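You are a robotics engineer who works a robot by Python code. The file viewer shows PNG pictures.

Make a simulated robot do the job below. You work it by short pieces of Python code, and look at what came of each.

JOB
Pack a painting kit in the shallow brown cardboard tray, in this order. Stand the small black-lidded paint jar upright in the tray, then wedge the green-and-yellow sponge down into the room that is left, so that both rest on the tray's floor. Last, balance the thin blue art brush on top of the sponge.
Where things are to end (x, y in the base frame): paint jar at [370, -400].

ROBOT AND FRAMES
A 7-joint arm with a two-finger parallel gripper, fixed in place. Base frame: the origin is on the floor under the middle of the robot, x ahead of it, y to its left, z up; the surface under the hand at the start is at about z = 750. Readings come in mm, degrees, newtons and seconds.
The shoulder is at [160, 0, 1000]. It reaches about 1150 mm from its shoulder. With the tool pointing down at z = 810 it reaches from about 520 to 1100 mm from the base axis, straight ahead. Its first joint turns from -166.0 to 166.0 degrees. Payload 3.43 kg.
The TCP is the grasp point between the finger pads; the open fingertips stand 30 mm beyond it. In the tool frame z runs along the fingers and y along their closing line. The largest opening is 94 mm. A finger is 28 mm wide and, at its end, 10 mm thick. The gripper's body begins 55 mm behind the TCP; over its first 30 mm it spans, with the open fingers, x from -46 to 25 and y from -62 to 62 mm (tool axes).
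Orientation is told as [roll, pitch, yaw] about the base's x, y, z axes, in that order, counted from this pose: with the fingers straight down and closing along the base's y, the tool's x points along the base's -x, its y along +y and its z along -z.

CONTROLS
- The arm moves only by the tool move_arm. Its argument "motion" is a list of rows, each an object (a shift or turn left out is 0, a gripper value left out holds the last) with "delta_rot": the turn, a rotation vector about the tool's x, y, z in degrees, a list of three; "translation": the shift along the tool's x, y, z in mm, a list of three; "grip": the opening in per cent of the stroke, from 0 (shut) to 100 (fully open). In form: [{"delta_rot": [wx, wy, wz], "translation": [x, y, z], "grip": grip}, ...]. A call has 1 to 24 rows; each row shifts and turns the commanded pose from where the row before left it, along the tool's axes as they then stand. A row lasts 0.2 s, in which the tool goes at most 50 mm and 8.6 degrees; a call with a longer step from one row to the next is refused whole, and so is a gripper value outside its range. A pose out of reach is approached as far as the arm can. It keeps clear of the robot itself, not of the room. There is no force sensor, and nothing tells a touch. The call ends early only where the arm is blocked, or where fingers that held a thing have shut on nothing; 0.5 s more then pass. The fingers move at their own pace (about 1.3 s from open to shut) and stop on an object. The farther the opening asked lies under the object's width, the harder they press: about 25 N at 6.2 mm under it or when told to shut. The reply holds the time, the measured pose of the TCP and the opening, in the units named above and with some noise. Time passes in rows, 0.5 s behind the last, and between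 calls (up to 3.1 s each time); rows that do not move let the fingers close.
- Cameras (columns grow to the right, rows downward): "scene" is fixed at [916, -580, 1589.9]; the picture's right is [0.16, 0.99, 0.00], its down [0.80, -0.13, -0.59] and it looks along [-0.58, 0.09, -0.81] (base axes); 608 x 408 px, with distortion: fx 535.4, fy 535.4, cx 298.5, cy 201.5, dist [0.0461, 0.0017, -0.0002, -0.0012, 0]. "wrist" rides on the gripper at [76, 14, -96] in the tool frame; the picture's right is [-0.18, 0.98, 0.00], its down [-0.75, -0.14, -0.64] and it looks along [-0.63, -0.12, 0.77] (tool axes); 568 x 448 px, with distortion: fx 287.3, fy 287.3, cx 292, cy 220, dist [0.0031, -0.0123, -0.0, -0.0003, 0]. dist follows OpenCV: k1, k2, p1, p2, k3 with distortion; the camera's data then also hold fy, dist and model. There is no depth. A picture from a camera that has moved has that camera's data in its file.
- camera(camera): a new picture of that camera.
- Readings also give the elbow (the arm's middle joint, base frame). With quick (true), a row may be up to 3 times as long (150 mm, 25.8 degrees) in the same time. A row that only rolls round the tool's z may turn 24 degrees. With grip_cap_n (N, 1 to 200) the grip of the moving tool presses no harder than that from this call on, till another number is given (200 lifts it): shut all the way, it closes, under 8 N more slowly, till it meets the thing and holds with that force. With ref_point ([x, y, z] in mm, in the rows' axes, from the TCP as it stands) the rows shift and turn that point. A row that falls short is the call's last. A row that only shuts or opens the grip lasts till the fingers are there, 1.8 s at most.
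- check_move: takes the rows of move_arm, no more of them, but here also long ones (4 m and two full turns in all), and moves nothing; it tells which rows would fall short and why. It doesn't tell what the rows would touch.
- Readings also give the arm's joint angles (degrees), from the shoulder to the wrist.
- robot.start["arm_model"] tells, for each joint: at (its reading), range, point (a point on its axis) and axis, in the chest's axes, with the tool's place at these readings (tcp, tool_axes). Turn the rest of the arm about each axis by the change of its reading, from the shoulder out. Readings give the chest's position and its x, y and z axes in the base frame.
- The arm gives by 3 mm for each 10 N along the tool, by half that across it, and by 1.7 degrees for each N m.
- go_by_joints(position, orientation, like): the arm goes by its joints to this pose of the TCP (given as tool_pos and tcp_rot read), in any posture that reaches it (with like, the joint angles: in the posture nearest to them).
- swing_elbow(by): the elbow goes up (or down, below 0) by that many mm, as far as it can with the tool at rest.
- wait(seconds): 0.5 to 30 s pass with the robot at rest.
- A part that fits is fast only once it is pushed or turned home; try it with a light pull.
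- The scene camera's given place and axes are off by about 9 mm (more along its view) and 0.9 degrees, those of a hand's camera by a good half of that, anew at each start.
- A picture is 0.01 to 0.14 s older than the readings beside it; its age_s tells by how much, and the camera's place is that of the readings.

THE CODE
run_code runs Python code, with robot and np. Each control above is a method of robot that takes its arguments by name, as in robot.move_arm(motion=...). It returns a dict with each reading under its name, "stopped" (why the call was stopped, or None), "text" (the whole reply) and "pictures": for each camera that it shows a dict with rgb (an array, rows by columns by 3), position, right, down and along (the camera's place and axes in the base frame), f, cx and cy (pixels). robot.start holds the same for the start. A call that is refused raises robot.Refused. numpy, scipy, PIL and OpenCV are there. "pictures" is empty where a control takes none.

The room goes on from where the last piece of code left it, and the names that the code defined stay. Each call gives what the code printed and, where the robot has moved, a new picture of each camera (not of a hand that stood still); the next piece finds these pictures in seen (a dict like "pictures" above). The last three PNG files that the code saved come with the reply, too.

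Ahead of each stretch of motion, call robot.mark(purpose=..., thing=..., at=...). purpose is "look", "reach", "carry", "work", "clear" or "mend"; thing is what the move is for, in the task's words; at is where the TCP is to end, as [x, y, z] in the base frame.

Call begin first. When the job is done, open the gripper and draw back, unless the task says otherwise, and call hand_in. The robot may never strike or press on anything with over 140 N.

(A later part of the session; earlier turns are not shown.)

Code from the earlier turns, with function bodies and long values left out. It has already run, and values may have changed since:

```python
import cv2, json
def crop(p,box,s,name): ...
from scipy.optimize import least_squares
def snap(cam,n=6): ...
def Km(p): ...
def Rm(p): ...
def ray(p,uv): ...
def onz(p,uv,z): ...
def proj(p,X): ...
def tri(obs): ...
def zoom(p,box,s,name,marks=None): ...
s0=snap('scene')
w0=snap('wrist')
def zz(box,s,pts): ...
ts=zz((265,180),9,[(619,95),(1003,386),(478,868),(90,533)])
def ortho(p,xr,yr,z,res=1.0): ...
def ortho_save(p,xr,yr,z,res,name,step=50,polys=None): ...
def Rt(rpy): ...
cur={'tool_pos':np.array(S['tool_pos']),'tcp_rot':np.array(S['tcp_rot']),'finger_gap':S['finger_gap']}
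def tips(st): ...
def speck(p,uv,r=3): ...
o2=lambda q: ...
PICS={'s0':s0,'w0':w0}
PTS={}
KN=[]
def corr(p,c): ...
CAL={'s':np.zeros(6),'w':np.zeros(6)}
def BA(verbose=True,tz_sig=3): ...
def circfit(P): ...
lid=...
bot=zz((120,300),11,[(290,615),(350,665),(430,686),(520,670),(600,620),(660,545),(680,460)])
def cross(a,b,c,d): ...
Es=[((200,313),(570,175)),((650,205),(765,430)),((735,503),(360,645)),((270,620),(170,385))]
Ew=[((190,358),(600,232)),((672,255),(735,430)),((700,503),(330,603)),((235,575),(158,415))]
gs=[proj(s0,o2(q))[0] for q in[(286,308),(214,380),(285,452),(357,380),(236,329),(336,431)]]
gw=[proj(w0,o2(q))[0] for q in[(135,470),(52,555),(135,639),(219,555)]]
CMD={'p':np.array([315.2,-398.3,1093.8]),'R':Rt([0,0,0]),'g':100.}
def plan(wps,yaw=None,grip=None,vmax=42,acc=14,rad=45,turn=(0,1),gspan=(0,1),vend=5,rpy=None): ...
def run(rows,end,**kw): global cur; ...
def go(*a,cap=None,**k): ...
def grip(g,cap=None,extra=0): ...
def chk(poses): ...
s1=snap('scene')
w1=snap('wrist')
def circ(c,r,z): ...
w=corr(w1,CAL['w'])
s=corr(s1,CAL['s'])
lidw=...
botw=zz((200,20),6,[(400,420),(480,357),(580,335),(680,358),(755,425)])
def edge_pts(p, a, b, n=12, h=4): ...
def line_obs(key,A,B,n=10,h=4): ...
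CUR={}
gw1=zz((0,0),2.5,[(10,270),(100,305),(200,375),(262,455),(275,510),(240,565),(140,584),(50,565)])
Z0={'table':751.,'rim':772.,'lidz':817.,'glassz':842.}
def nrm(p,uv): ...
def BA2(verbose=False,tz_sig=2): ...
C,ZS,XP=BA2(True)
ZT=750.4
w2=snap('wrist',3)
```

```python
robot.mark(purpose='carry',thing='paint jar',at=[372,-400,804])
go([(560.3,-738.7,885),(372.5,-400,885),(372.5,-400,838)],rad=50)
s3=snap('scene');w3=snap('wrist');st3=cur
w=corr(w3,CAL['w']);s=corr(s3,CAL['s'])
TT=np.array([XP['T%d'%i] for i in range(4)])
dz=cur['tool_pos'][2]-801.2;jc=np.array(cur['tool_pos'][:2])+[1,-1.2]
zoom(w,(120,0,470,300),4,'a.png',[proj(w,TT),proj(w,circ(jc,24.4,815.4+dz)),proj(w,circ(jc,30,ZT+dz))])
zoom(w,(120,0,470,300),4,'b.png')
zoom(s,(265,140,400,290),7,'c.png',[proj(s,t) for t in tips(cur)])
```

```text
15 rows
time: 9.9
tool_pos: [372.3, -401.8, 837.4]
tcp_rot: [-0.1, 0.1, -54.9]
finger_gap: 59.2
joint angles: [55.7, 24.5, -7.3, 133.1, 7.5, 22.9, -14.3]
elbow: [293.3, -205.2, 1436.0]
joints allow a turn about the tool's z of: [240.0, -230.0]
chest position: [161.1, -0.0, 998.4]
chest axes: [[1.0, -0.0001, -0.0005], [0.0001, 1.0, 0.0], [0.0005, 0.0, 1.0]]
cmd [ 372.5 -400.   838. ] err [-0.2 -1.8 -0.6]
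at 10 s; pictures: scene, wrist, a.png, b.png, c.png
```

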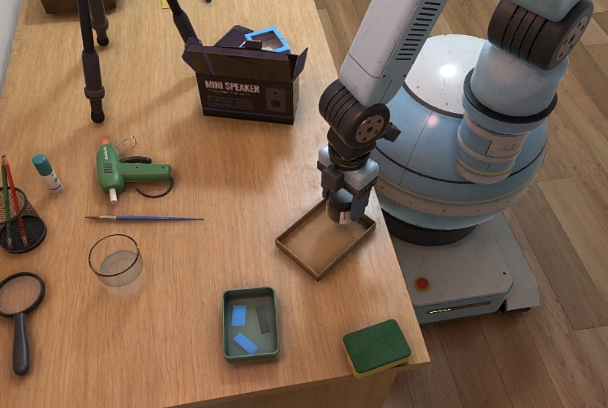

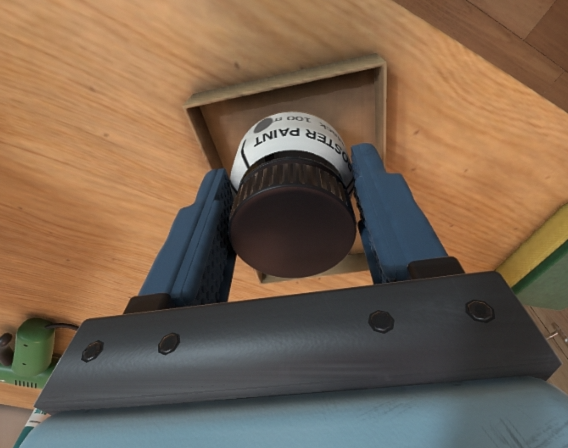

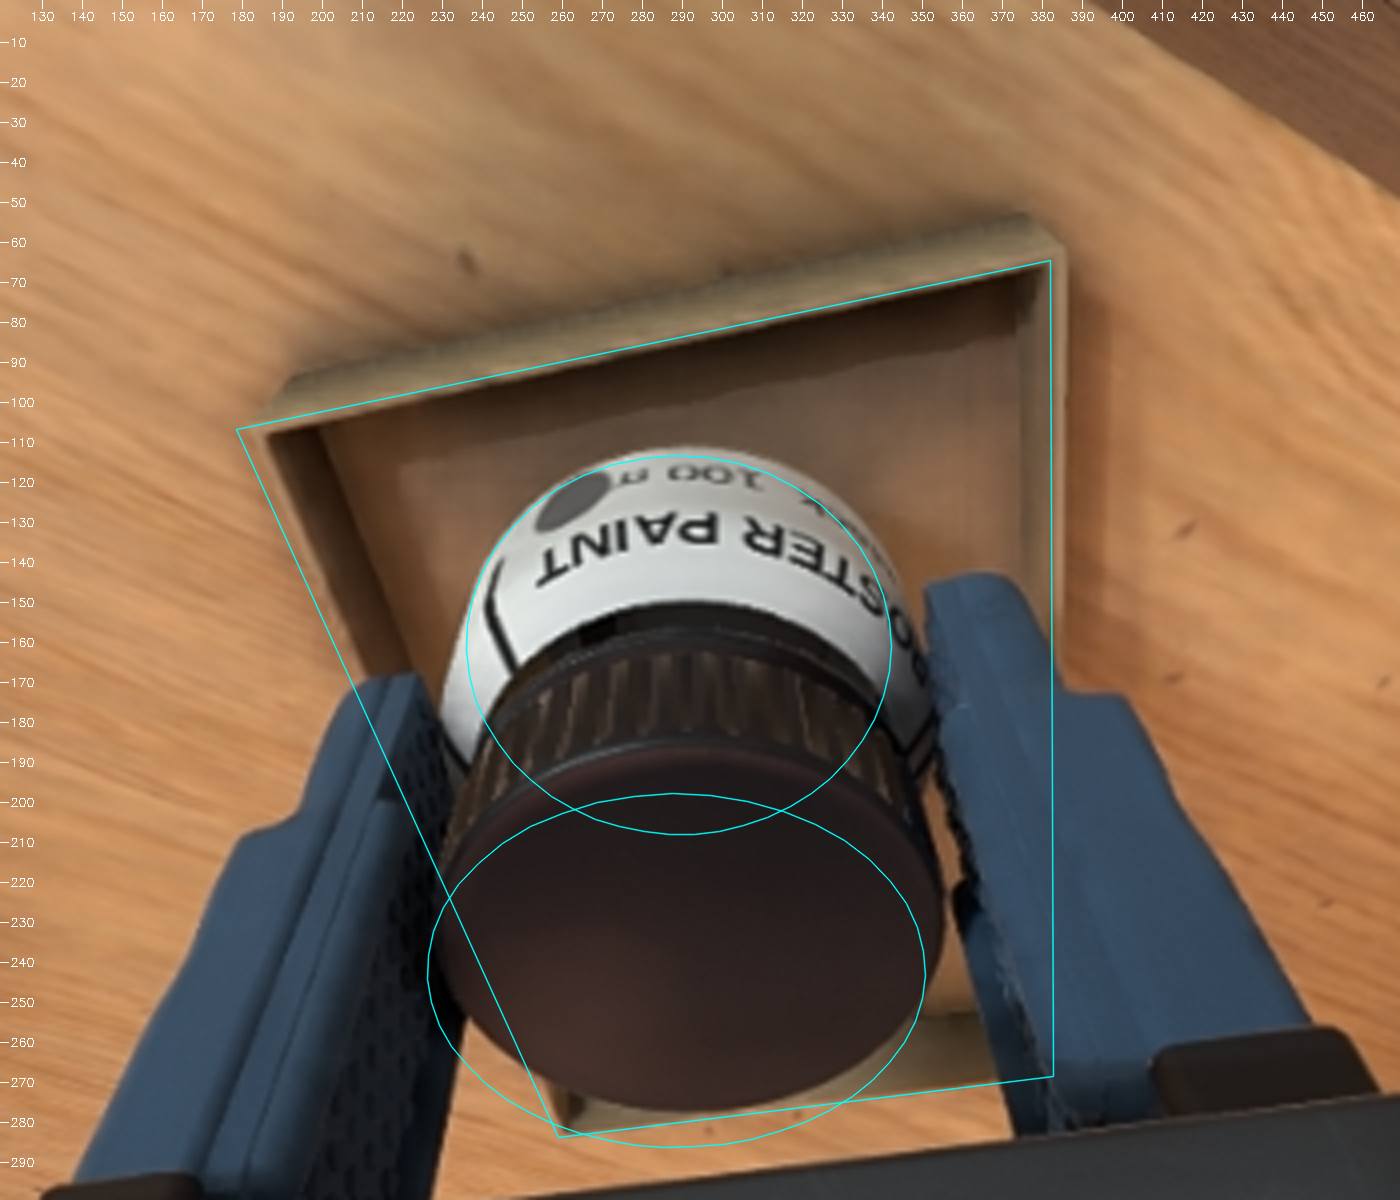

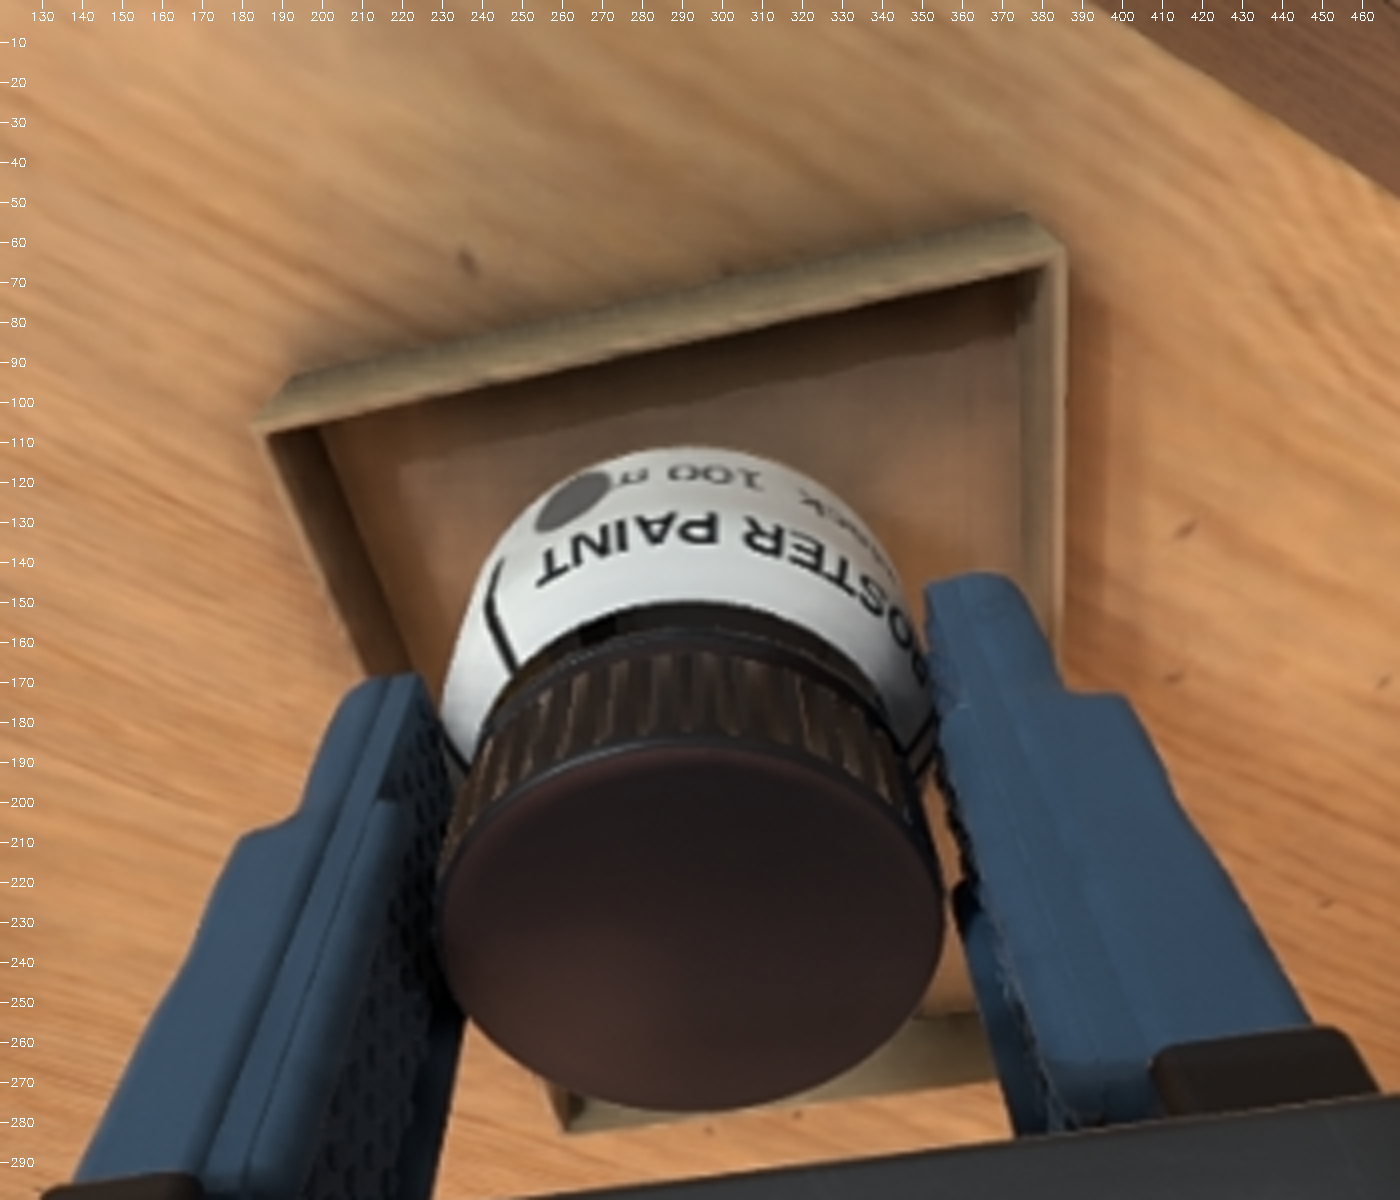

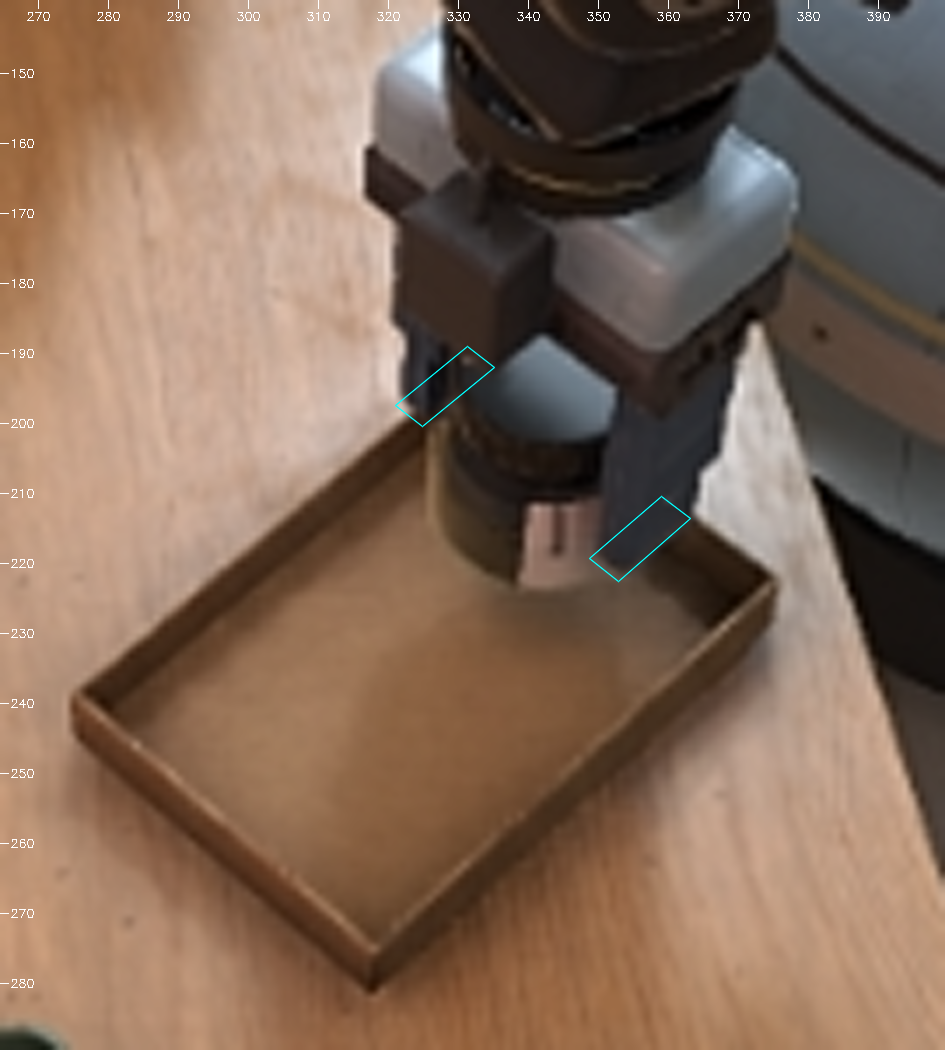

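```python
PICS['w3']=w3;PICS['w2']=w2
Z4=lambda pts: zz((120,0),4,pts)
for n,q in (('T0',(249,425)),('T1',(1067,250)),('T3',(563,1134))): PTS[n][1].append(('w3',Z4([q])[0]))
PTS['sp4'][1].append(('w3',speck(w3,Z4([(709,1130)])[0],2)[0]))
PTS['sp3'][1].append(('w3',speck(w3,Z4([(798,1115)])[0],1)[0]))
print(proj(w,[XP['sp4'],XP['sp3']]),PTS['sp4'][1][-1],PTS['sp3'][1][-1])
PTS['sp6']=('table',[('w3',Z4([(467,262)])[0]),('w0',speck(w0,zz((205,40),7,[(727,157)])[0],2)[0])])
CUR['ey'][3].append(('w3',edge_pts(w3,(405,8),(558,103),10)))
lid3=Z4([(690,746),(560,778),(480,842),(442,935),(480,1025),(570,1088),(690,1111),(810,1088),(900,1020),(943,915),(900,820),(810,765)])
CUR['lid2']=['circ','lidz',[560,-738,24.3],[('w2',np.array(lid3))]]
C,ZS,XP=BA2(True)
w=C['w3'];TT=np.array([XP['T%d'%i] for i in range(4)]);print(TT)
U=(TT[3]-TT[0]+TT[2]-TT[1])[:2];U/=np.linalg.norm(U);V=np.array([-U[1],U[0]]);TC=TT.mean(0)[:2]
uv=lambda P:np.array([(np.array(P)[:2]-TC)@U,(np.array(P)[:2]-TC)@V])
print(TC,U,np.degrees(np.arctan2(U[1],U[0])),[uv(t) for t in TT])
print('inner',[uv(onz(w,q,ZS['rim'])) for q in Z4([(265,435),(1051,262)])])
for z in (846,848,850,852): c,r=circfit([onz(w,q,z) for q in lid3]);print(z,c,r,uv(c))
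print('tcp',uv(cur['tool_pos']),uv(CMD['p']),'target',uv([370,-400]))
print(np.abs(w2['rgb'][120:270,240:340].astype(float)-w3['rgb'][120:270,240:340]).mean())
```

```text
[[295.41 283.12]
 [317.51 279.09]] ('w3', array([296.69, 282.31])) ('w3', array([318.94, 278.31]))
ex [  0.06 659.75]
ey [  90.15 -316.13]
lid [ 560.56 -739.46   24.45]
glass [ 430.62 -799.25   39.48]
lid2 [ 561.93 -737.74   23.86]
{'s': array([  2.81,  -0.25, -18.43,  -0.37,  -0.37,  -0.23]), 'w': array([ 0.4 , -1.44,  2.37,  0.11, -0.29, -0.37])} {'table': 750.1, 'rim': 770.6, 'lidz': 814.9, 'glassz': 841.5} 24.221166470995954
[[ 0.4   0.35 -0.16  0.02  0.01  0.03]
 [ 0.07 -0.72  0.   -0.03 -0.02 -0.06]
 [-0.46  0.19  0.28  0.02  0.01  0.02]
 [-0.   -0.   -0.    0.   -0.02 -0.02]]
sq3 s0 [-0.66 -0.03]
T0 w0 [0.07 0.71]
kn s0 [ 0.65 -0.39]
kn s0 [ 0.44 -0.14]
kn s0 [-0.28 -0.05]
kn s0 [-0.23 -0.19]
kn w0 [ 0.66 -0.45]
kn w0 [1.5  0.75]
kn w0 [-0.36 -0.32]
kn w0 [-0.85 -0.47]
ex s0 [-0.2 -0.1 -0.2 -0.   0.   0.1  0.1 -0.   0.1 -0. ]
ex w0 [-0.  -0.1 -0.1  0.   0.2  0.3  0.2  0.1  0.1  0.1]
ex w1 [-0.1 -0.1 -0.1  0.1 -0.1  0.1 -0.  -0.   0.1  0.   0.1  0. ]
ey s0 [-0.1 -0.2 -0.  -0.2 -0.1 -0.   0.1 -0.  -0.1 -0.2  0.2 -0. ]
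ey w0 [ 0.   0.  -0.   0.1 -0.1 -0.1 -0.2  0.1  0.  -0.2 -0.  -0.2]
ey w3 [-0.   0.2  0.2  0.3 -0.1 -0.2  0.  -0.1 -0.1  0. ]
lid s0 [-0.  -0.2 -0.4  0.1  0.4  0.4 -0.  -0.4 -0.3  0.2  0.7  0.3]
lid w1 [-0.3 -0.5  0.2  0.7 -0.2  0.  -0.  -0.2 -0.6  0.6  0.5 -0.3]
glass s0 [ 0.1 -0.3 -0.1 -0.2 -0.3 -0.2]
glass w0 [ 0.2 -0.7  0.  -0.2]
glass w1 [ 0.3 -0.6 -0.2  0.8  1.  -0.8 -0.9  1.8]
lid2 w2 [-0.1 -0.8 -1.   0.7  0.4  0.3  0.1 -0.3 -1.8  0.3  1.   0.4]
[[ 307.69 -402.03  770.56]
 [ 396.84 -338.33  770.56]
 [ 490.25 -467.72  770.57]
 [ 400.96 -530.35  770.56]]
[ 398.94 -434.61] [ 0.59 -0.81] -54.08091289566403 [array([-79.91, -54.78]), array([-79.2 ,  54.78]), array([80.38, 54.53]), array([ 78.73, -54.53])]
inner [array([-78.13, -53.19]), array([-78.21,  52.84])]
846 [ 374.04 -402.76] 25.17743201887763 [-40.39  -1.48]
848 [ 373.24 -401.04] 24.586893633858892 [-42.26  -1.12]
850 [ 372.43 -399.31] 23.996355248832806 [-44.13  -0.76]
852 [ 371.63 -397.59] 23.405816863805665 [-46.   -0.4]
tcp [-42.2   -2.32] [-43.54  -1.11] target [-45.    -3.13]
12.4964
at 10 s; pictures: none, as the robot has not moved
```

```python
robot.mark(purpose='carry',thing='paint jar',at=[370.5,-399.4,803.5])
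go([(370.5,-399.4,826),(370.5,-399.4,803.5)],vmax=12,vend=2,acc=4)
w4=snap('wrist',3);s4=snap('scene',3)
zoom(w4,(120,0,470,330),3,'a.png',[lid3])
zoom(s4,(265,150,400,290),7,'b.png',[ts])
```

```text
6 rows
time: 11.4
tool_pos: [370.1, -398.8, 806.2]
tcp_rot: [-0.1, 0.0, -54.9]
finger_gap: 59.2
joint angles: [57.2, 28.3, -5.9, 133.6, 8.6, 18.4, -15.6]
elbow: [305.4, -233.0, 1418.3]
joints allow a turn about the tool's z of: [250.0, -230.0]
chest position: [161.0, 0.1, 998.4]
chest axes: [[1.0, -0.0001, -0.0004], [0.0001, 1.0, -0.0001], [0.0004, 0.0001, 1.0]]
cmd [ 370.5 -399.4  803.5] err [-0.4  0.6  2.7]
at 11 s; pictures: scene, wrist, a.png, b.png
```

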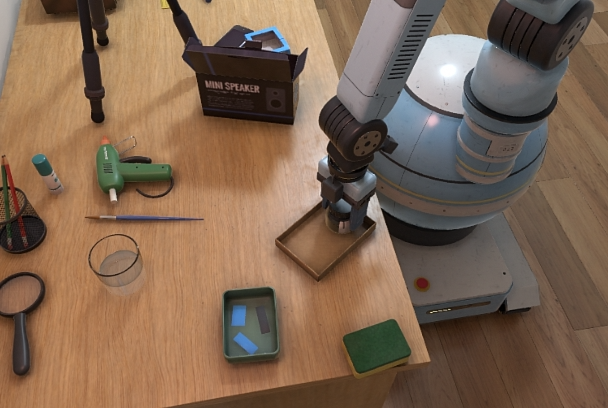

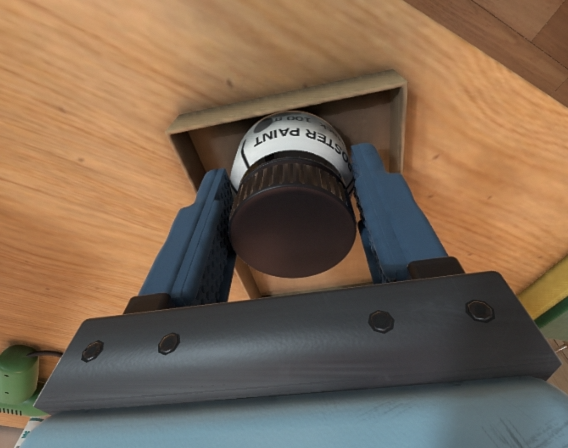

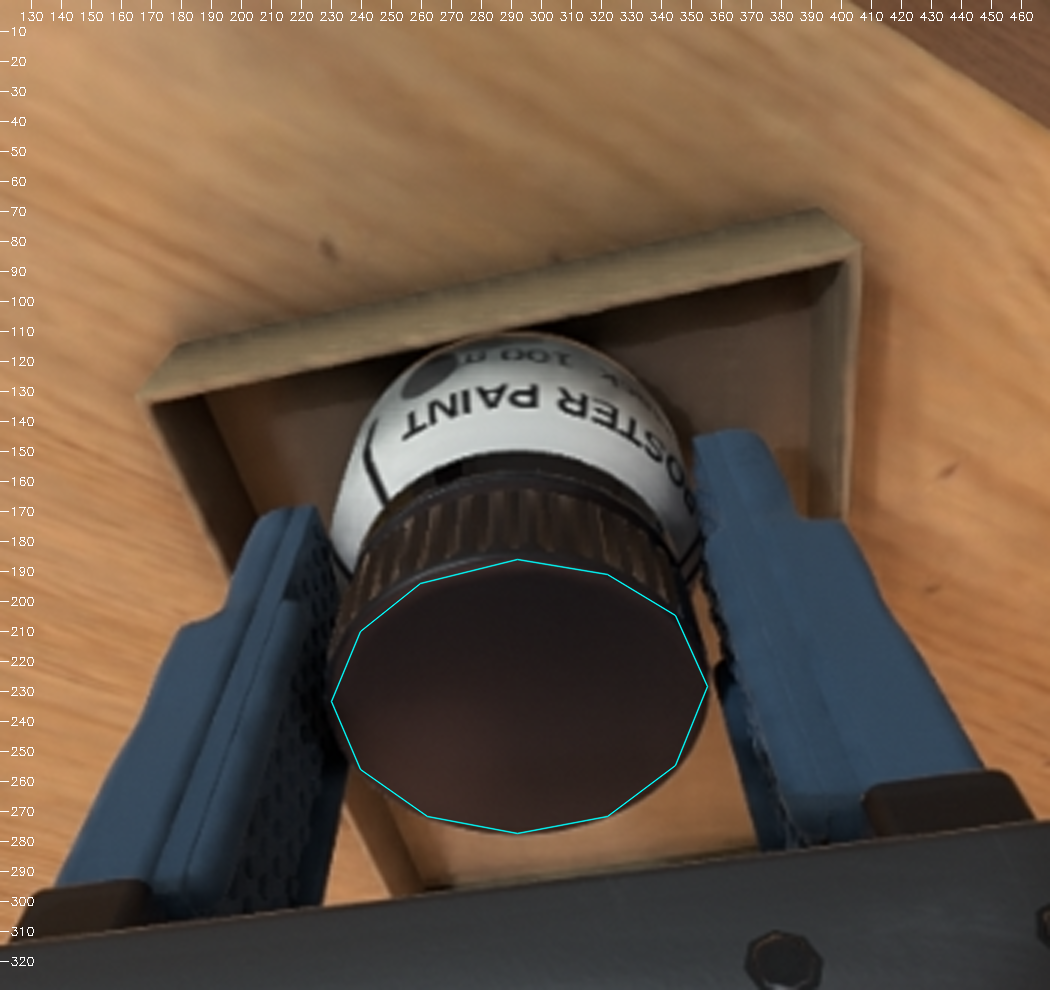

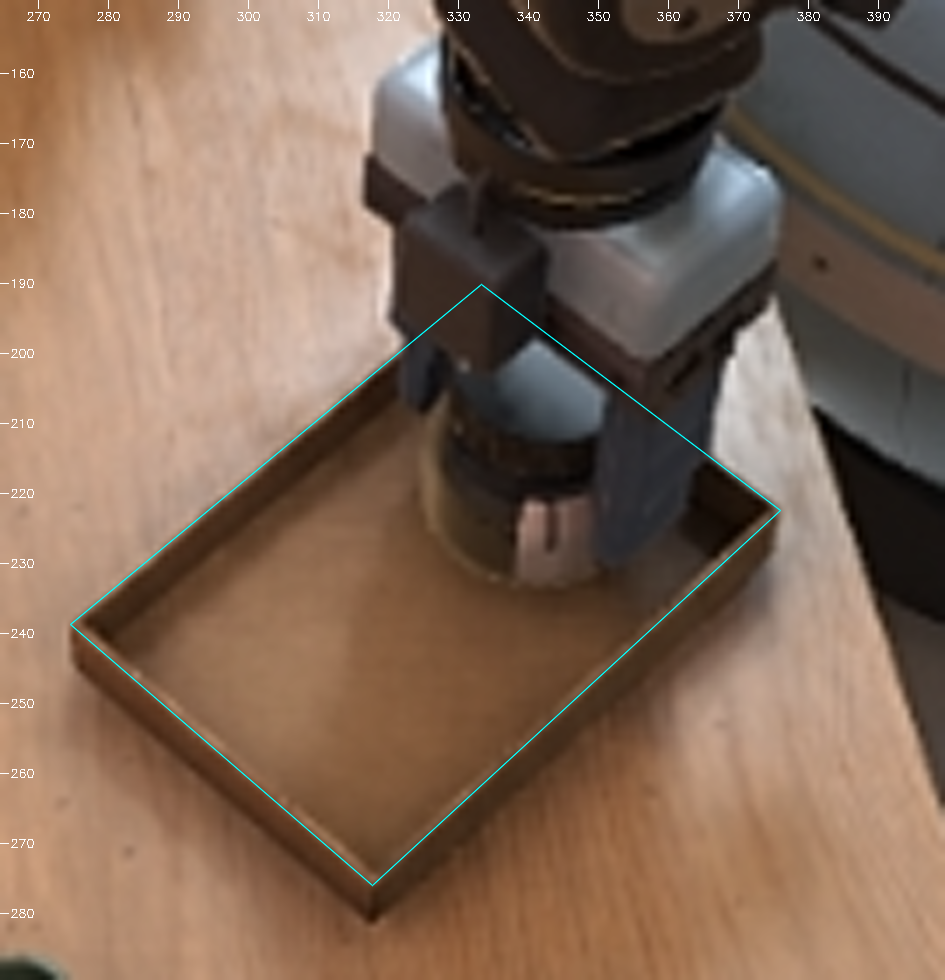

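```python
SP=[]
for i in range(4):
    a=zz((325,300),9,[cross(*Es[i],*Es[(i+1)%4])])[0];b=zz((280,200),11,[cross(*Ew[i],*Ew[(i+1)%4])])[0]
    SP.append(tri([(C['s0'],a),(C['w0'],b)])[0])
SP=np.array(SP);sc=SP.mean(0);d=SP[0]-SP[3]+SP[1]-SP[2];ys=np.degrees(np.arctan2(d[1],d[0]))-180;print(SP,sc,ys)
robot.mark(purpose='clear',thing='paint jar',at=[370.5,-399.4,880])
grip(80)
robot.mark(purpose='reach',thing='sponge',at=[float(sc[0]),float(sc[1]),797])
go([(370.5,-399.4,900),(sc[0],sc[1],900),(sc[0],sc[1],845)],yaw=ys,grip=94,rad=42,turn=(.2,.9),gspan=(.25,.7))
s5=snap('scene');w5=snap('wrist');st5=cur
w=corr(w5,CAL['w']);s=corr(s5,CAL['s'])
zoom(w,(160,20,420,260),5,'a.png',[proj(w,SP)])
zoom(s,(265,170,390,290),8,'b.png',[ts])
```

```text
[[ 588.79 -359.28  778.63]
 [ 653.73 -347.69  781.49]
 [ 671.5  -441.41  781.29]
 [ 607.65 -452.15  778.62]] [ 630.42 -400.13  780.01] -78.89555237896083
time: 12.2
tool_pos: [369.6, -399.4, 803.0]
tcp_rot: [-0.1, 0.1, -54.9]
finger_gap: 75.3
joint angles: [57.2, 28.6, -5.8, 133.6, 8.7, 18.1, -15.7]
elbow: [306.5, -235.4, 1415.8]
joints allow a turn about the tool's z of: [250.0, -230.0]
chest position: [161.1, 0.1, 998.4]
chest axes: [[1.0, -0.0001, -0.0005], [0.0001, 1.0, 0.0], [0.0005, 0.0, 1.0]]
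cmd [ 370.5 -399.4  803.5] err [-0.9  0.  -0.5]
13 rows
time: 15.3
tool_pos: [631.4, -400.3, 845.4]
tcp_rot: [-0.2, 0.1, -78.8]
finger_gap: 88.4
joint angles: [32.0, 35.7, -11.0, 108.4, 10.5, 37.0, 29.5]
elbow: [429.6, -179.4, 1381.7]
joints allow a turn about the tool's z of: [190.0, -260.0]
chest position: [161.2, -0.0, 998.3]
chest axes: [[1.0, 0.0, -0.0006], [0.0, 1.0, 0.0001], [0.0006, -0.0001, 1.0]]
cmd [ 630.42 -400.13  845.  ] err [ 0.98 -0.17  0.4 ]
at 15 s; pictures: scene, wrist, a.png, b.png
```

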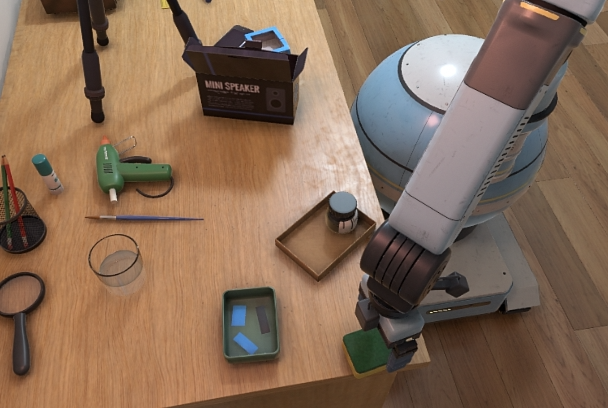

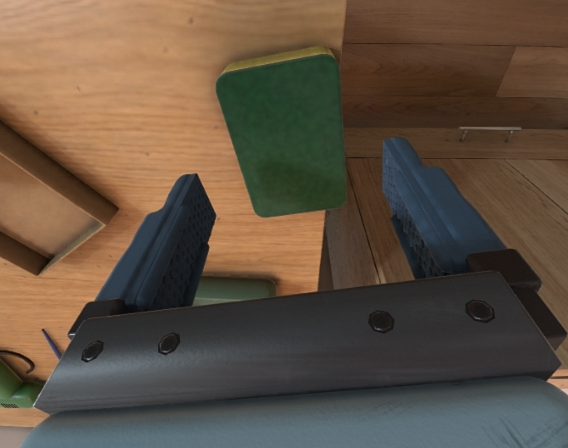

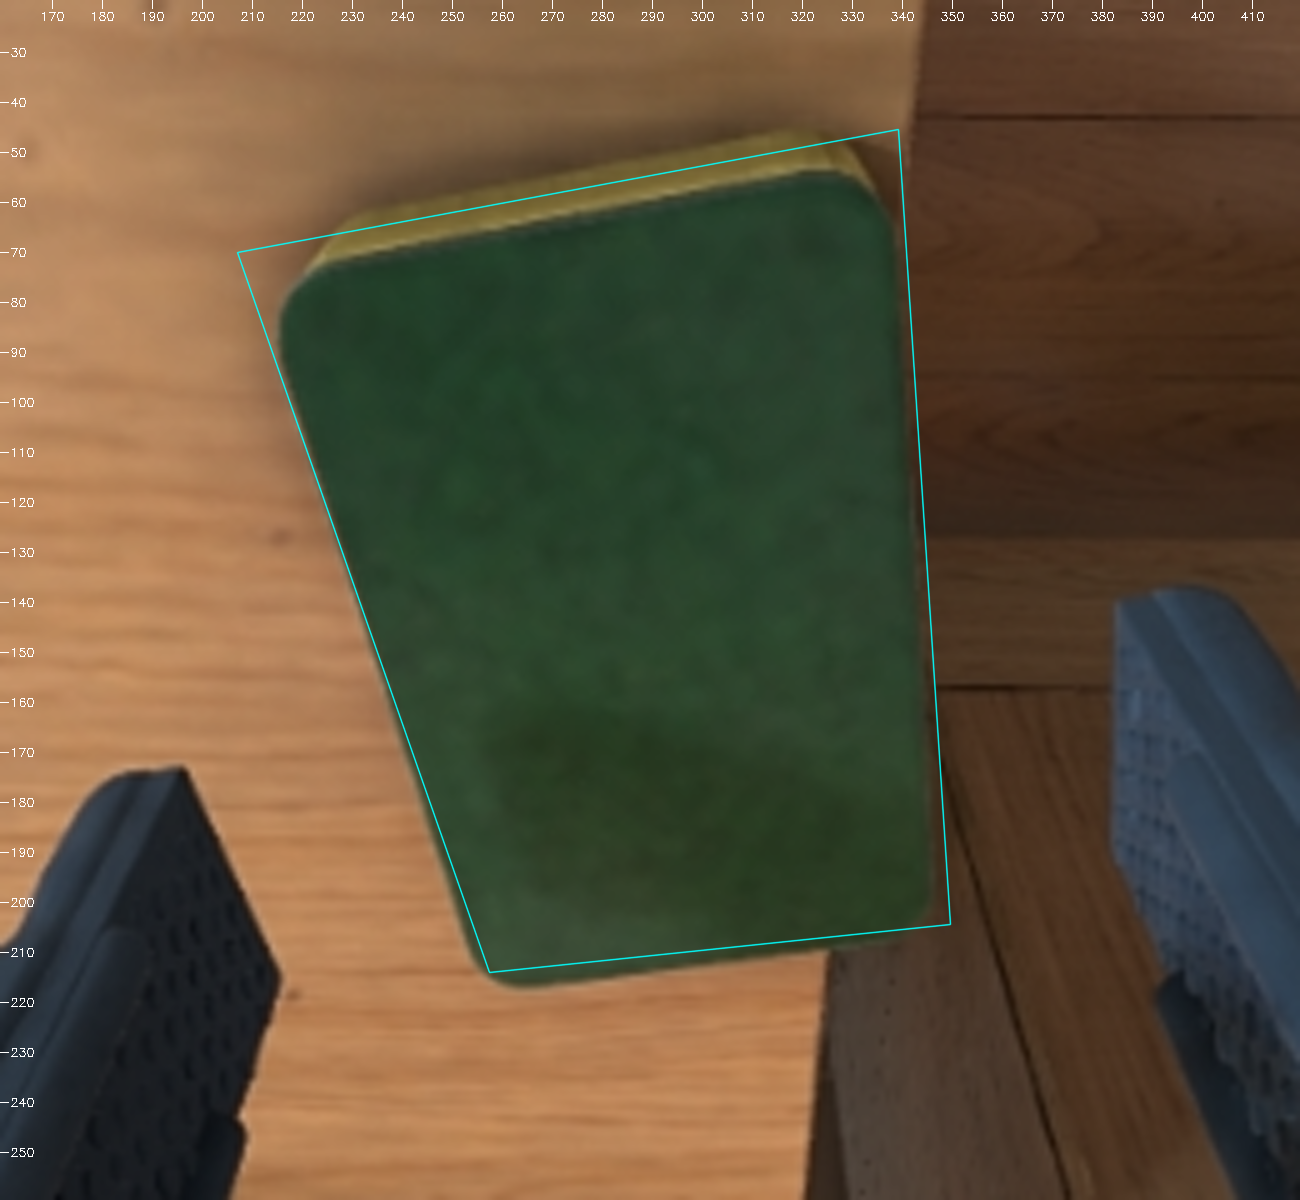

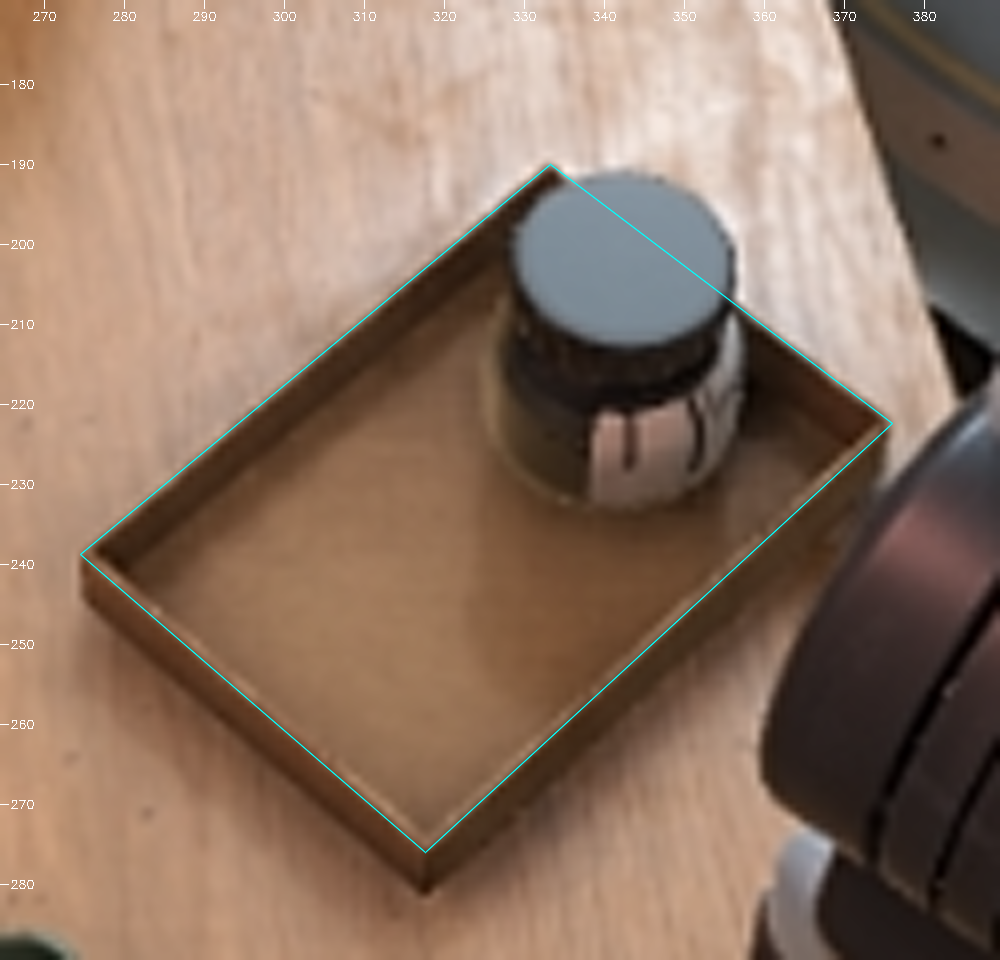

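```python
PICS['w5']=w5;PICS['s5']=s5
Z5=lambda pts: zz((160,20),5,pts)
CUR['ex'][3].append(('w5',np.r_[edge_pts(w5,(345.5,5),(342,40),5),edge_pts(w5,(324.5,215),(319,280),5)]))
for n in('sp5','sq2','sq3','sp2','T2','T3','btip'):
    q=proj(w,XP[n])[0];print(n,q,speck(w5,q,5) if 12<q[0]<550 and 12<q[1]<430 else None)
zoom(w,(0,0,280,360),4,'a.png',[[proj(w,XP[n])[0]] for n in('sp5','sq2','sq3','sp2','T2','T3','btip')])
E5=[((350,258),(780,175)),((897,270),(932,860)),((880,940),(560,985)),((462,910),(292,385))]
c5=[Z5([cross(*E5[i],*E5[(i+1)%4])])[0] for i in range(4)]
for z in (778,780,782):
    P=np.array([onz(w,q,z) for q in c5]);d=P[0]-P[1]+P[3]-P[2];print(z,P.mean(0),np.linalg.norm(P-np.roll(P,1,0),axis=1),np.degrees(np.arctan2(d[1],d[0]))-180)
lid5=zz((265,170),8,[(620,172),(550,190),(514,250),(545,315),(635,346),(705,322),(734,265),(700,200)])
c,r=circfit([onz(s,q,817.5) for q in lid5]);print('jar',c,r,uv(c))
```

```text
sp5 [189.35  13.3 ] (array([190.31,  18.19]), np.float32(-6.1467056))
sq2 [ 32.   108.31] (array([ 35.44, 111.94]), np.float32(-12.67672))
sq3 [-14.65  69.19] None
sp2 [183.97 260.51] (array([186.56, 260.31]), np.float32(-4.6769524))
T2 [106.16 222.54] (array([106.69, 223.06]), np.float32(-9.484444))
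T3 [ 36.39 274.61] (array([ 37.31, 273.44]), np.float32(-25.76424))
btip [ 41.36 327.82] (array([ 42.69, 329.56]), np.float32(-52.728455))
778 [ 630.45 -403.55  778.  ] [64.5  96.42 64.32 96.83] -79.8656464552867
780 [ 630.45 -402.55  780.  ] [63.7  95.22 63.52 95.62] -79.86564645528664
782 [ 630.46 -401.56  782.  ] [62.89 94.01 62.72 94.41] -79.86564645528668
jar [ 372.28 -400.42] 24.829926294185718 [-43.33  -1.53]
at 15 s; pictures: a.png
```

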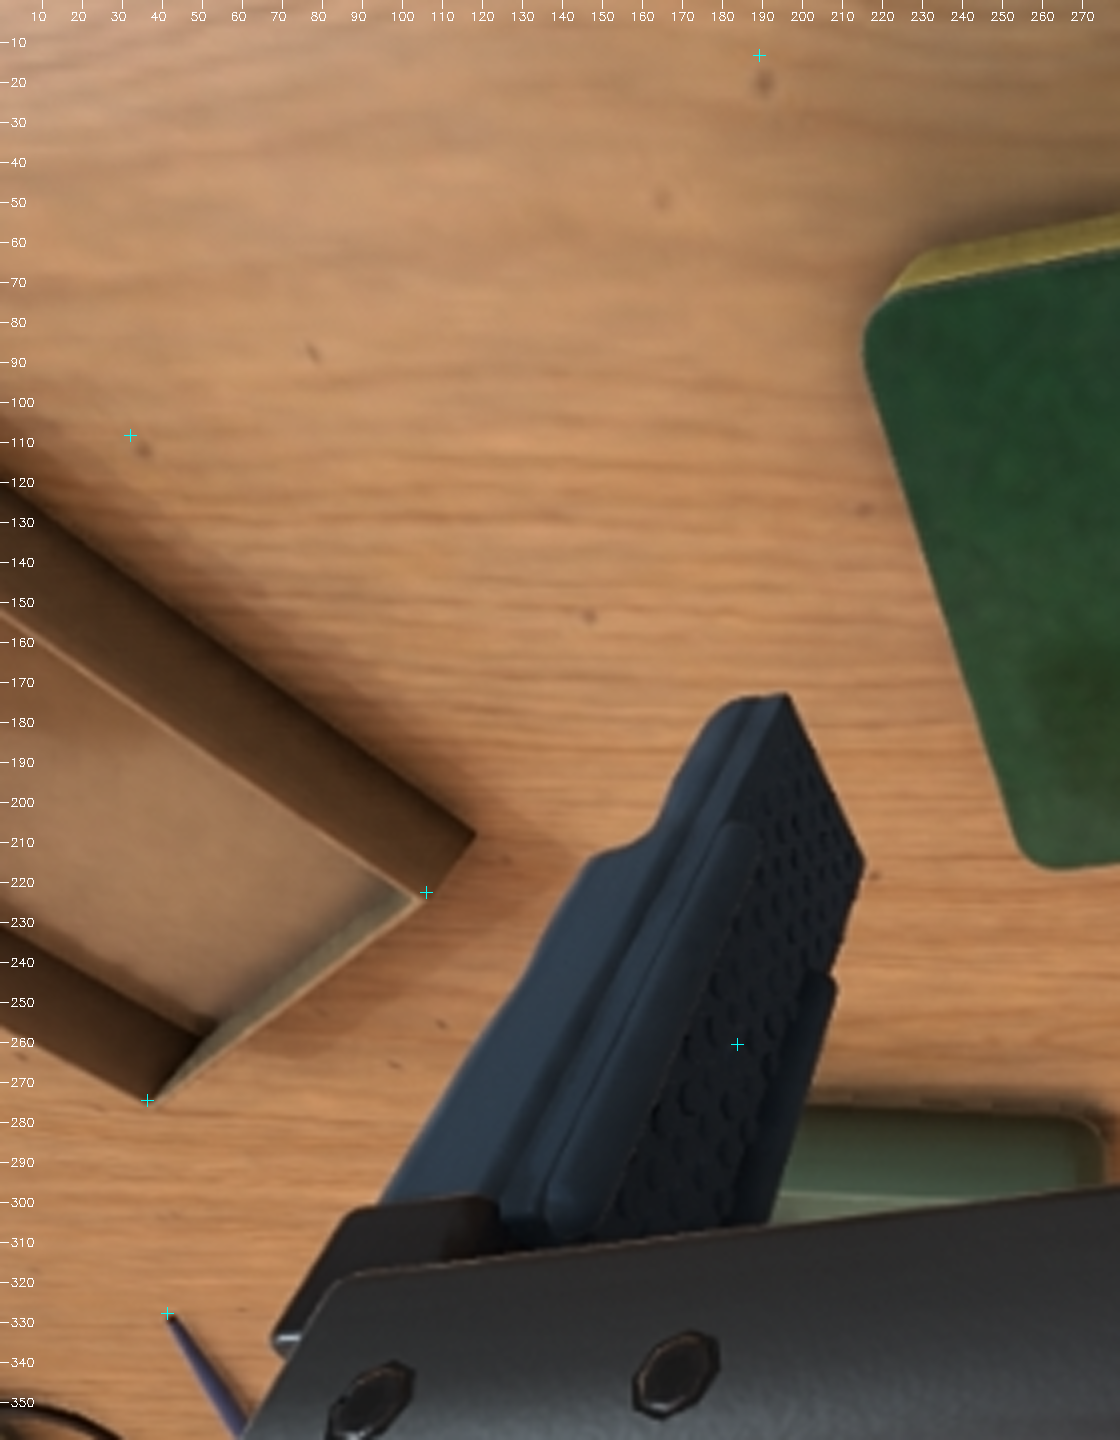

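```python
for n,q in (('sp5',(764,84)),('sq2',(143,450)),('T2',(424,902)),('T3',(152,1104)),('btip',(169,1316)),('sp3',(441,1024)),('sp4',(395,1065))):
    PTS[n][1].append(('w5',zz((0,0),4,[q])[0]))
PTS['T2b']=('table',[('w5',zz((0,0),4,[(477,834)])[0]),('s0',zz((265,180),9,[(478,918)])[0])])
Z0['spz']=780.
for i,j in zip(range(4),(3,0,1,2)):
    a=zz((325,300),9,[cross(*Es[i],*Es[(i+1)%4])])[0];b=zz((280,200),11,[cross(*Ew[i],*Ew[(i+1)%4])])[0]
    PTS['S%d'%i]=('spz',[('s0',a),('w0',b),('w5',c5[j])])
C,ZS,XP=BA2(False)
TT=np.array([XP['T%d'%i] for i in range(4)]);SP=np.array([XP['S%d'%i] for i in range(4)])
U=(TT[3]-TT[0]+TT[2]-TT[1])[:2];U/=np.linalg.norm(U);V=np.array([-U[1],U[0]]);TC=TT.mean(0)[:2]
print(TC,U,np.degrees(np.arctan2(U[1],U[0])),[uv(t) for t in TT],uv(XP['T2b']))
sc=SP.mean(0);d=SP[0]-SP[3]+SP[1]-SP[2];ys=np.degrees(np.arctan2(d[1],d[0]))-180;print(sc,ys,np.linalg.norm(SP-np.roll(SP,1,0),axis=1))
c,r=circfit([onz(C['s5'],q,ZS['lidz']+2.5) for q in lid5]);print('jar',c,r,uv(c),XP['btip'])
```

```text
ex [ -0.   659.04]
ey [  90.02 -315.97]
lid [ 559.23 -739.82   24.41]
glass [ 429.24 -799.6    39.53]
lid2 [ 561.15 -737.52   23.77]
{'s': array([  2.71,   0.67, -17.21,  -0.47,  -0.34,  -0.38]), 'w': array([ 0.12, -1.36,  2.02,  0.05, -0.12, -0.36])} {'table': 750.3, 'rim': 771.2, 'lidz': 815.4, 'glassz': 842.0, 'spz': 779.9} 36.53864337367567
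[[ 0.93  0.4   0.08  0.01 -0.   -0.03]
 [-0.37 -0.54  0.01 -0.02  0.   -0.04]
 [-0.47  0.64  0.71  0.05  0.02  0.02]
 [ 0.   -0.   -0.    0.   -0.03 -0.02]
 [ 0.08 -0.59 -0.69 -0.04 -0.    0.04]]
[ 397.92 -435.18] [ 0.58 -0.81] -54.3247057407172 [array([-79.49, -54.68]), array([-79.09,  54.68]), array([79.83, 53.98]), array([ 78.75, -53.98])] [79.84 54.5 ]
[ 629.69 -401.35  779.94] -79.78127429725866 [95.42 64.12 95.34 63.77]
jar [ 371.8  -401.05] 24.809220147100586 [-42.96  -1.31] [ 319.97 -658.34  751.77]
at 15 s; pictures: none, as the robot has not moved
```

```python
w=C['w3'];Rr=Rt(st3['tcp_rot']);pp=np.array(st3['tool_pos'])
wn=corr(w3,CAL['w'])
def ontoolx(q,x):
    o=Rr.T@(wn['position']-pp);d=Rr.T@ray(wn,q);return o+d*(x-o[0])/d[0]
for x in(14,10):
    print(x,[ontoolx(q,x) for q in Z4([(925,588),(1010,580),(1063,692),(1123,697),(1180,810),(1310,1020)])])
    print(x,[ontoolx(q,x) for q in Z4([(420,675),(345,688),(298,815),(240,838),(190,960),(75,1180)])])
# jar shoulder height: top of the label, on the side toward the camera
w=C['w2'];d=ray(w,Z4([(690,601)])[0]);o=w['position']
for z in(785,790,795,800): P=o+d*(z-o[2])/d[2];print(z,np.linalg.norm(P[:2]-[560.5,-738]))
zoom(s5,(320,185,365,240),18,'a.png',[proj(C['s5'],circ(c,30,z)) for z in(752.5,795)])
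```

```text
14 [array([14.  , 31.8 , 31.34]), array([14.  , 41.29, 29.64]), array([14.  , 41.05,  4.68]), array([14.  , 46.1 ,  2.12]), array([ 14.  ,  45.56, -16.09]), array([ 14.  ,  46.34, -40.4 ])]
14 [array([ 14.  , -30.47,  31.88]), array([ 14.  , -40.31,  31.95]), array([ 14.  , -39.31,   5.12]), array([ 14.  , -45.14,   2.55]), array([ 14.  , -44.25, -16.26]), array([ 14.  , -45.31, -40.56])]
10 [array([10.  , 32.83, 39.09]), array([10.  , 42.9 , 37.29]), array([10.  , 42.65, 10.79]), array([10.  , 48.01,  8.07]), array([ 10.  ,  47.44, -11.27]), array([ 10.  ,  48.26, -37.08])]
10 [array([ 10.  , -33.29,  39.67]), array([ 10.  , -43.75,  39.74]), array([ 10.  , -42.68,  11.25]), array([ 10.  , -48.87,   8.52]), array([ 10.  , -47.92, -11.44]), array([ 10.  , -49.05, -37.25])]
785 22.039192811805506
790 24.494619229283877
795 26.950211928205253
800 29.405929251745313
at 15 s; pictures: a.png
```

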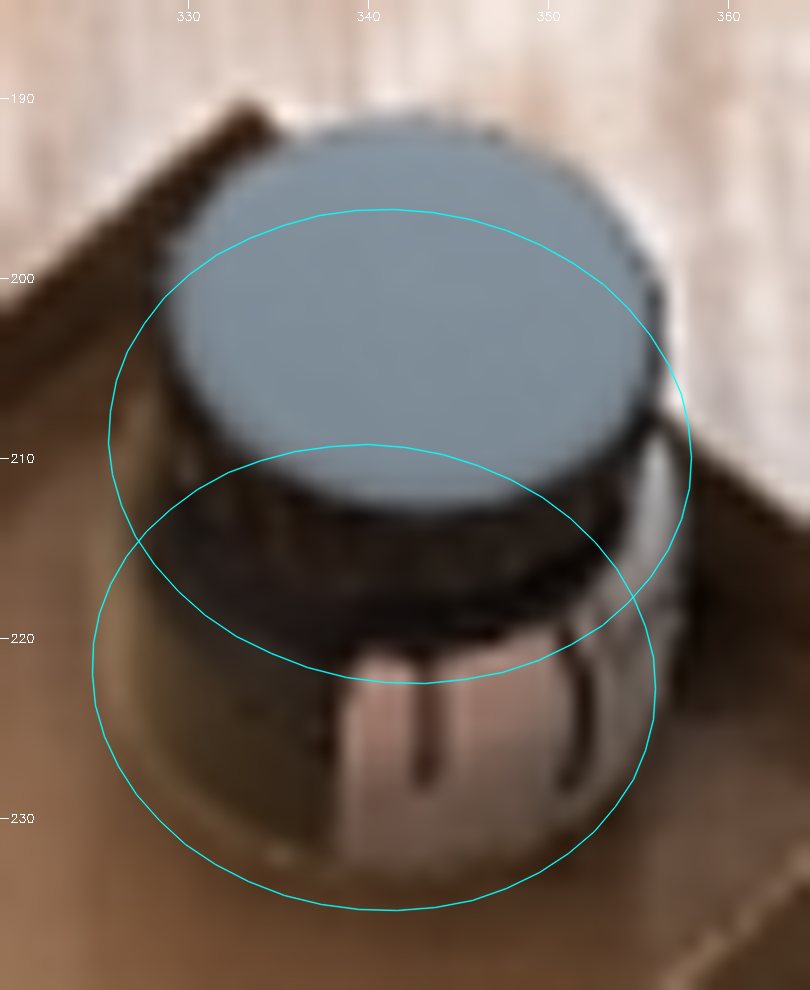

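```python
robot.mark(purpose='reach',thing='sponge',at=[629.9,-401.3,799.5])
go([(629.9,-401.3,799.5)],yaw=-79.8,grip=86,vmax=22)
grip(0,cap=10)
w6=snap('wrist',3);st6=cur
zoom(w6,(120,60,470,330),3.5,'a.png')
```

```text
4 rows
time: 16.5
tool_pos: [629.1, -402.1, 799.2]
tcp_rot: [0.2, 0.0, -79.6]
finger_gap: 82.1
joint angles: [33.0, 39.6, -9.9, 109.1, 12.1, 32.2, 28.7]
elbow: [448.6, -197.4, 1354.9]
joints allow a turn about the tool's z of: [190.0, -260.0]
chest position: [161.2, -0.0, 998.3]
chest axes: [[1.0, 0.0, -0.0006], [0.0, 1.0, 0.0], [0.0006, 0.0, 1.0]]
cmd [ 629.9 -401.3  799.5] err [-0.8 -0.8 -0.3]
time: 19.4
tool_pos: [630.1, -400.6, 801.2]
tcp_rot: [0.0, 0.0, -79.8]
finger_gap: 46.1
joint angles: [32.7, 39.6, -10.2, 108.9, 12.0, 32.7, 29.0]
elbow: [450.0, -194.5, 1359.1]
joints allow a turn about the tool's z of: [190.0, -260.0]
chest position: [161.2, 0.1, 998.3]
chest axes: [[1.0, 0.0, -0.0006], [0.0, 1.0, 0.0], [0.0006, 0.0, 1.0]]
cmd [ 629.9 -401.3  799.5] err [0.2 0.7 1.7]
at 19 s; pictures: scene, wrist, a.png
```

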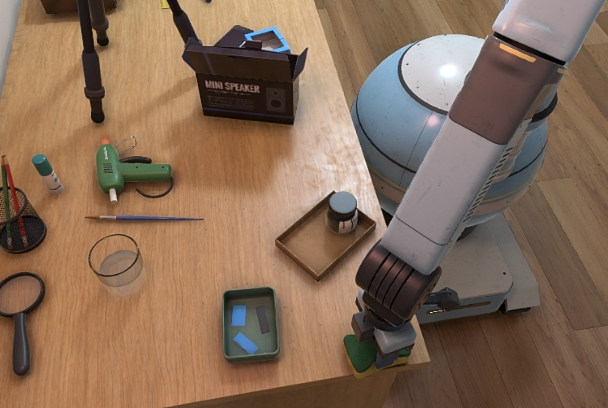

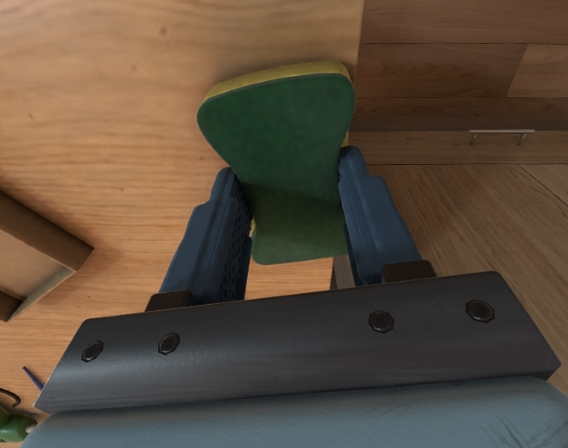

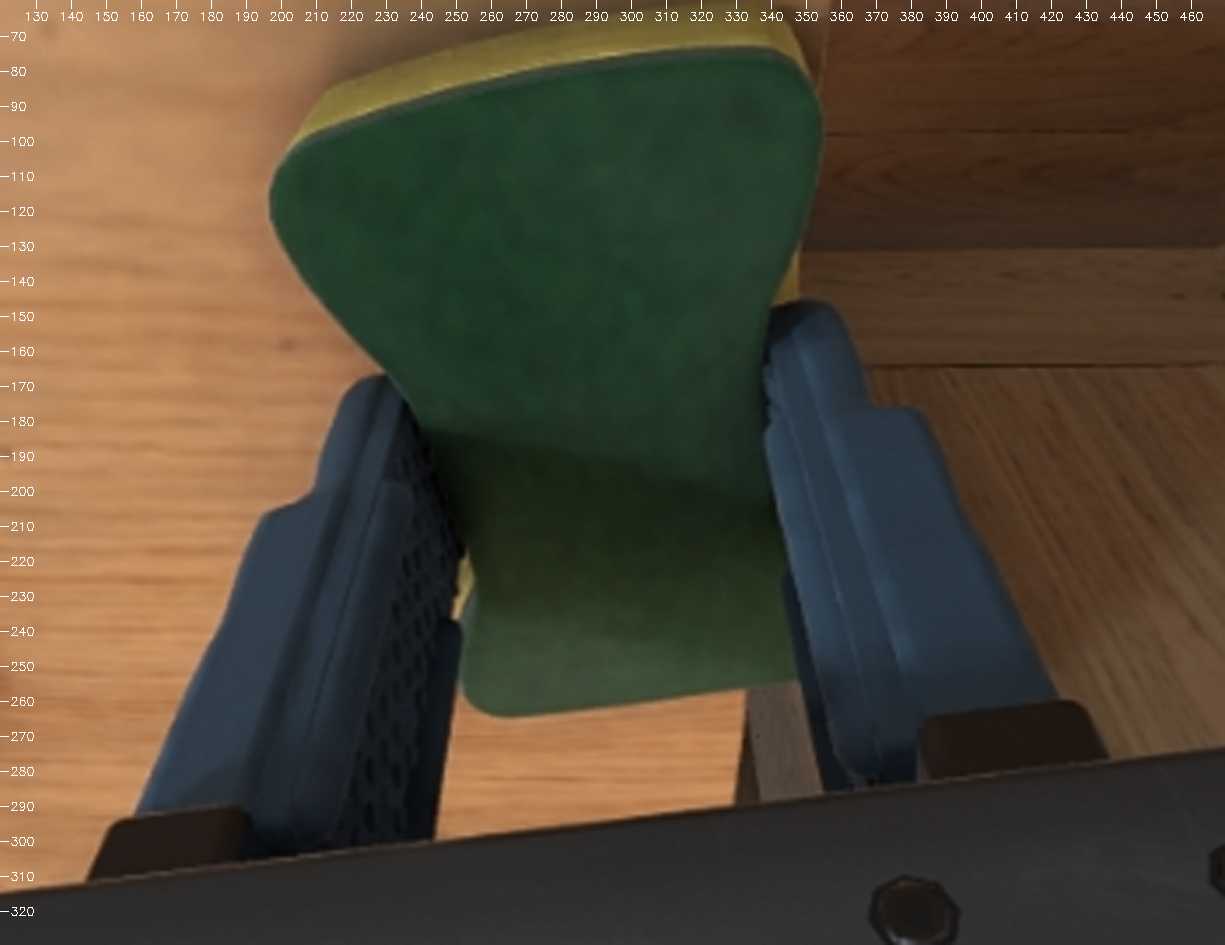

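```python
tgt=TC+U*38
robot.mark(purpose='carry',thing='sponge',at=[float(tgt[0]),float(tgt[1]),802])
go([(629.9,-401.3,830),(590,-413,845)],yaw=-90,turn=(.4,1),vmax=25,rad=22)
w7=snap('wrist',3);s7=snap('scene',3);st7=cur
zoom(w7,(120,40,470,330),3.5,'a.png')
zoom(s7,(300,260,440,390),7,'b.png')
```

```text
5 rows
time: 20.8
tool_pos: [590.6, -411.6, 844.4]
tcp_rot: [0.0, -0.1, -90.0]
finger_gap: 39.5
joint angles: [32.9, 34.2, -14.0, 112.1, 13.6, 35.2, 34.2]
elbow: [418.7, -177.7, 1389.4]
joints allow a turn about the tool's z of: [180.0, -270.0]
chest position: [161.2, -0.0, 998.3]
chest axes: [[1.0, 0.0, -0.0006], [0.0, 1.0, 0.0], [0.0006, 0.0, 1.0]]
cmd [ 590. -413.  845.] err [ 0.6  1.4 -0.6]
at 21 s; pictures: scene, wrist, a.png, b.png
```

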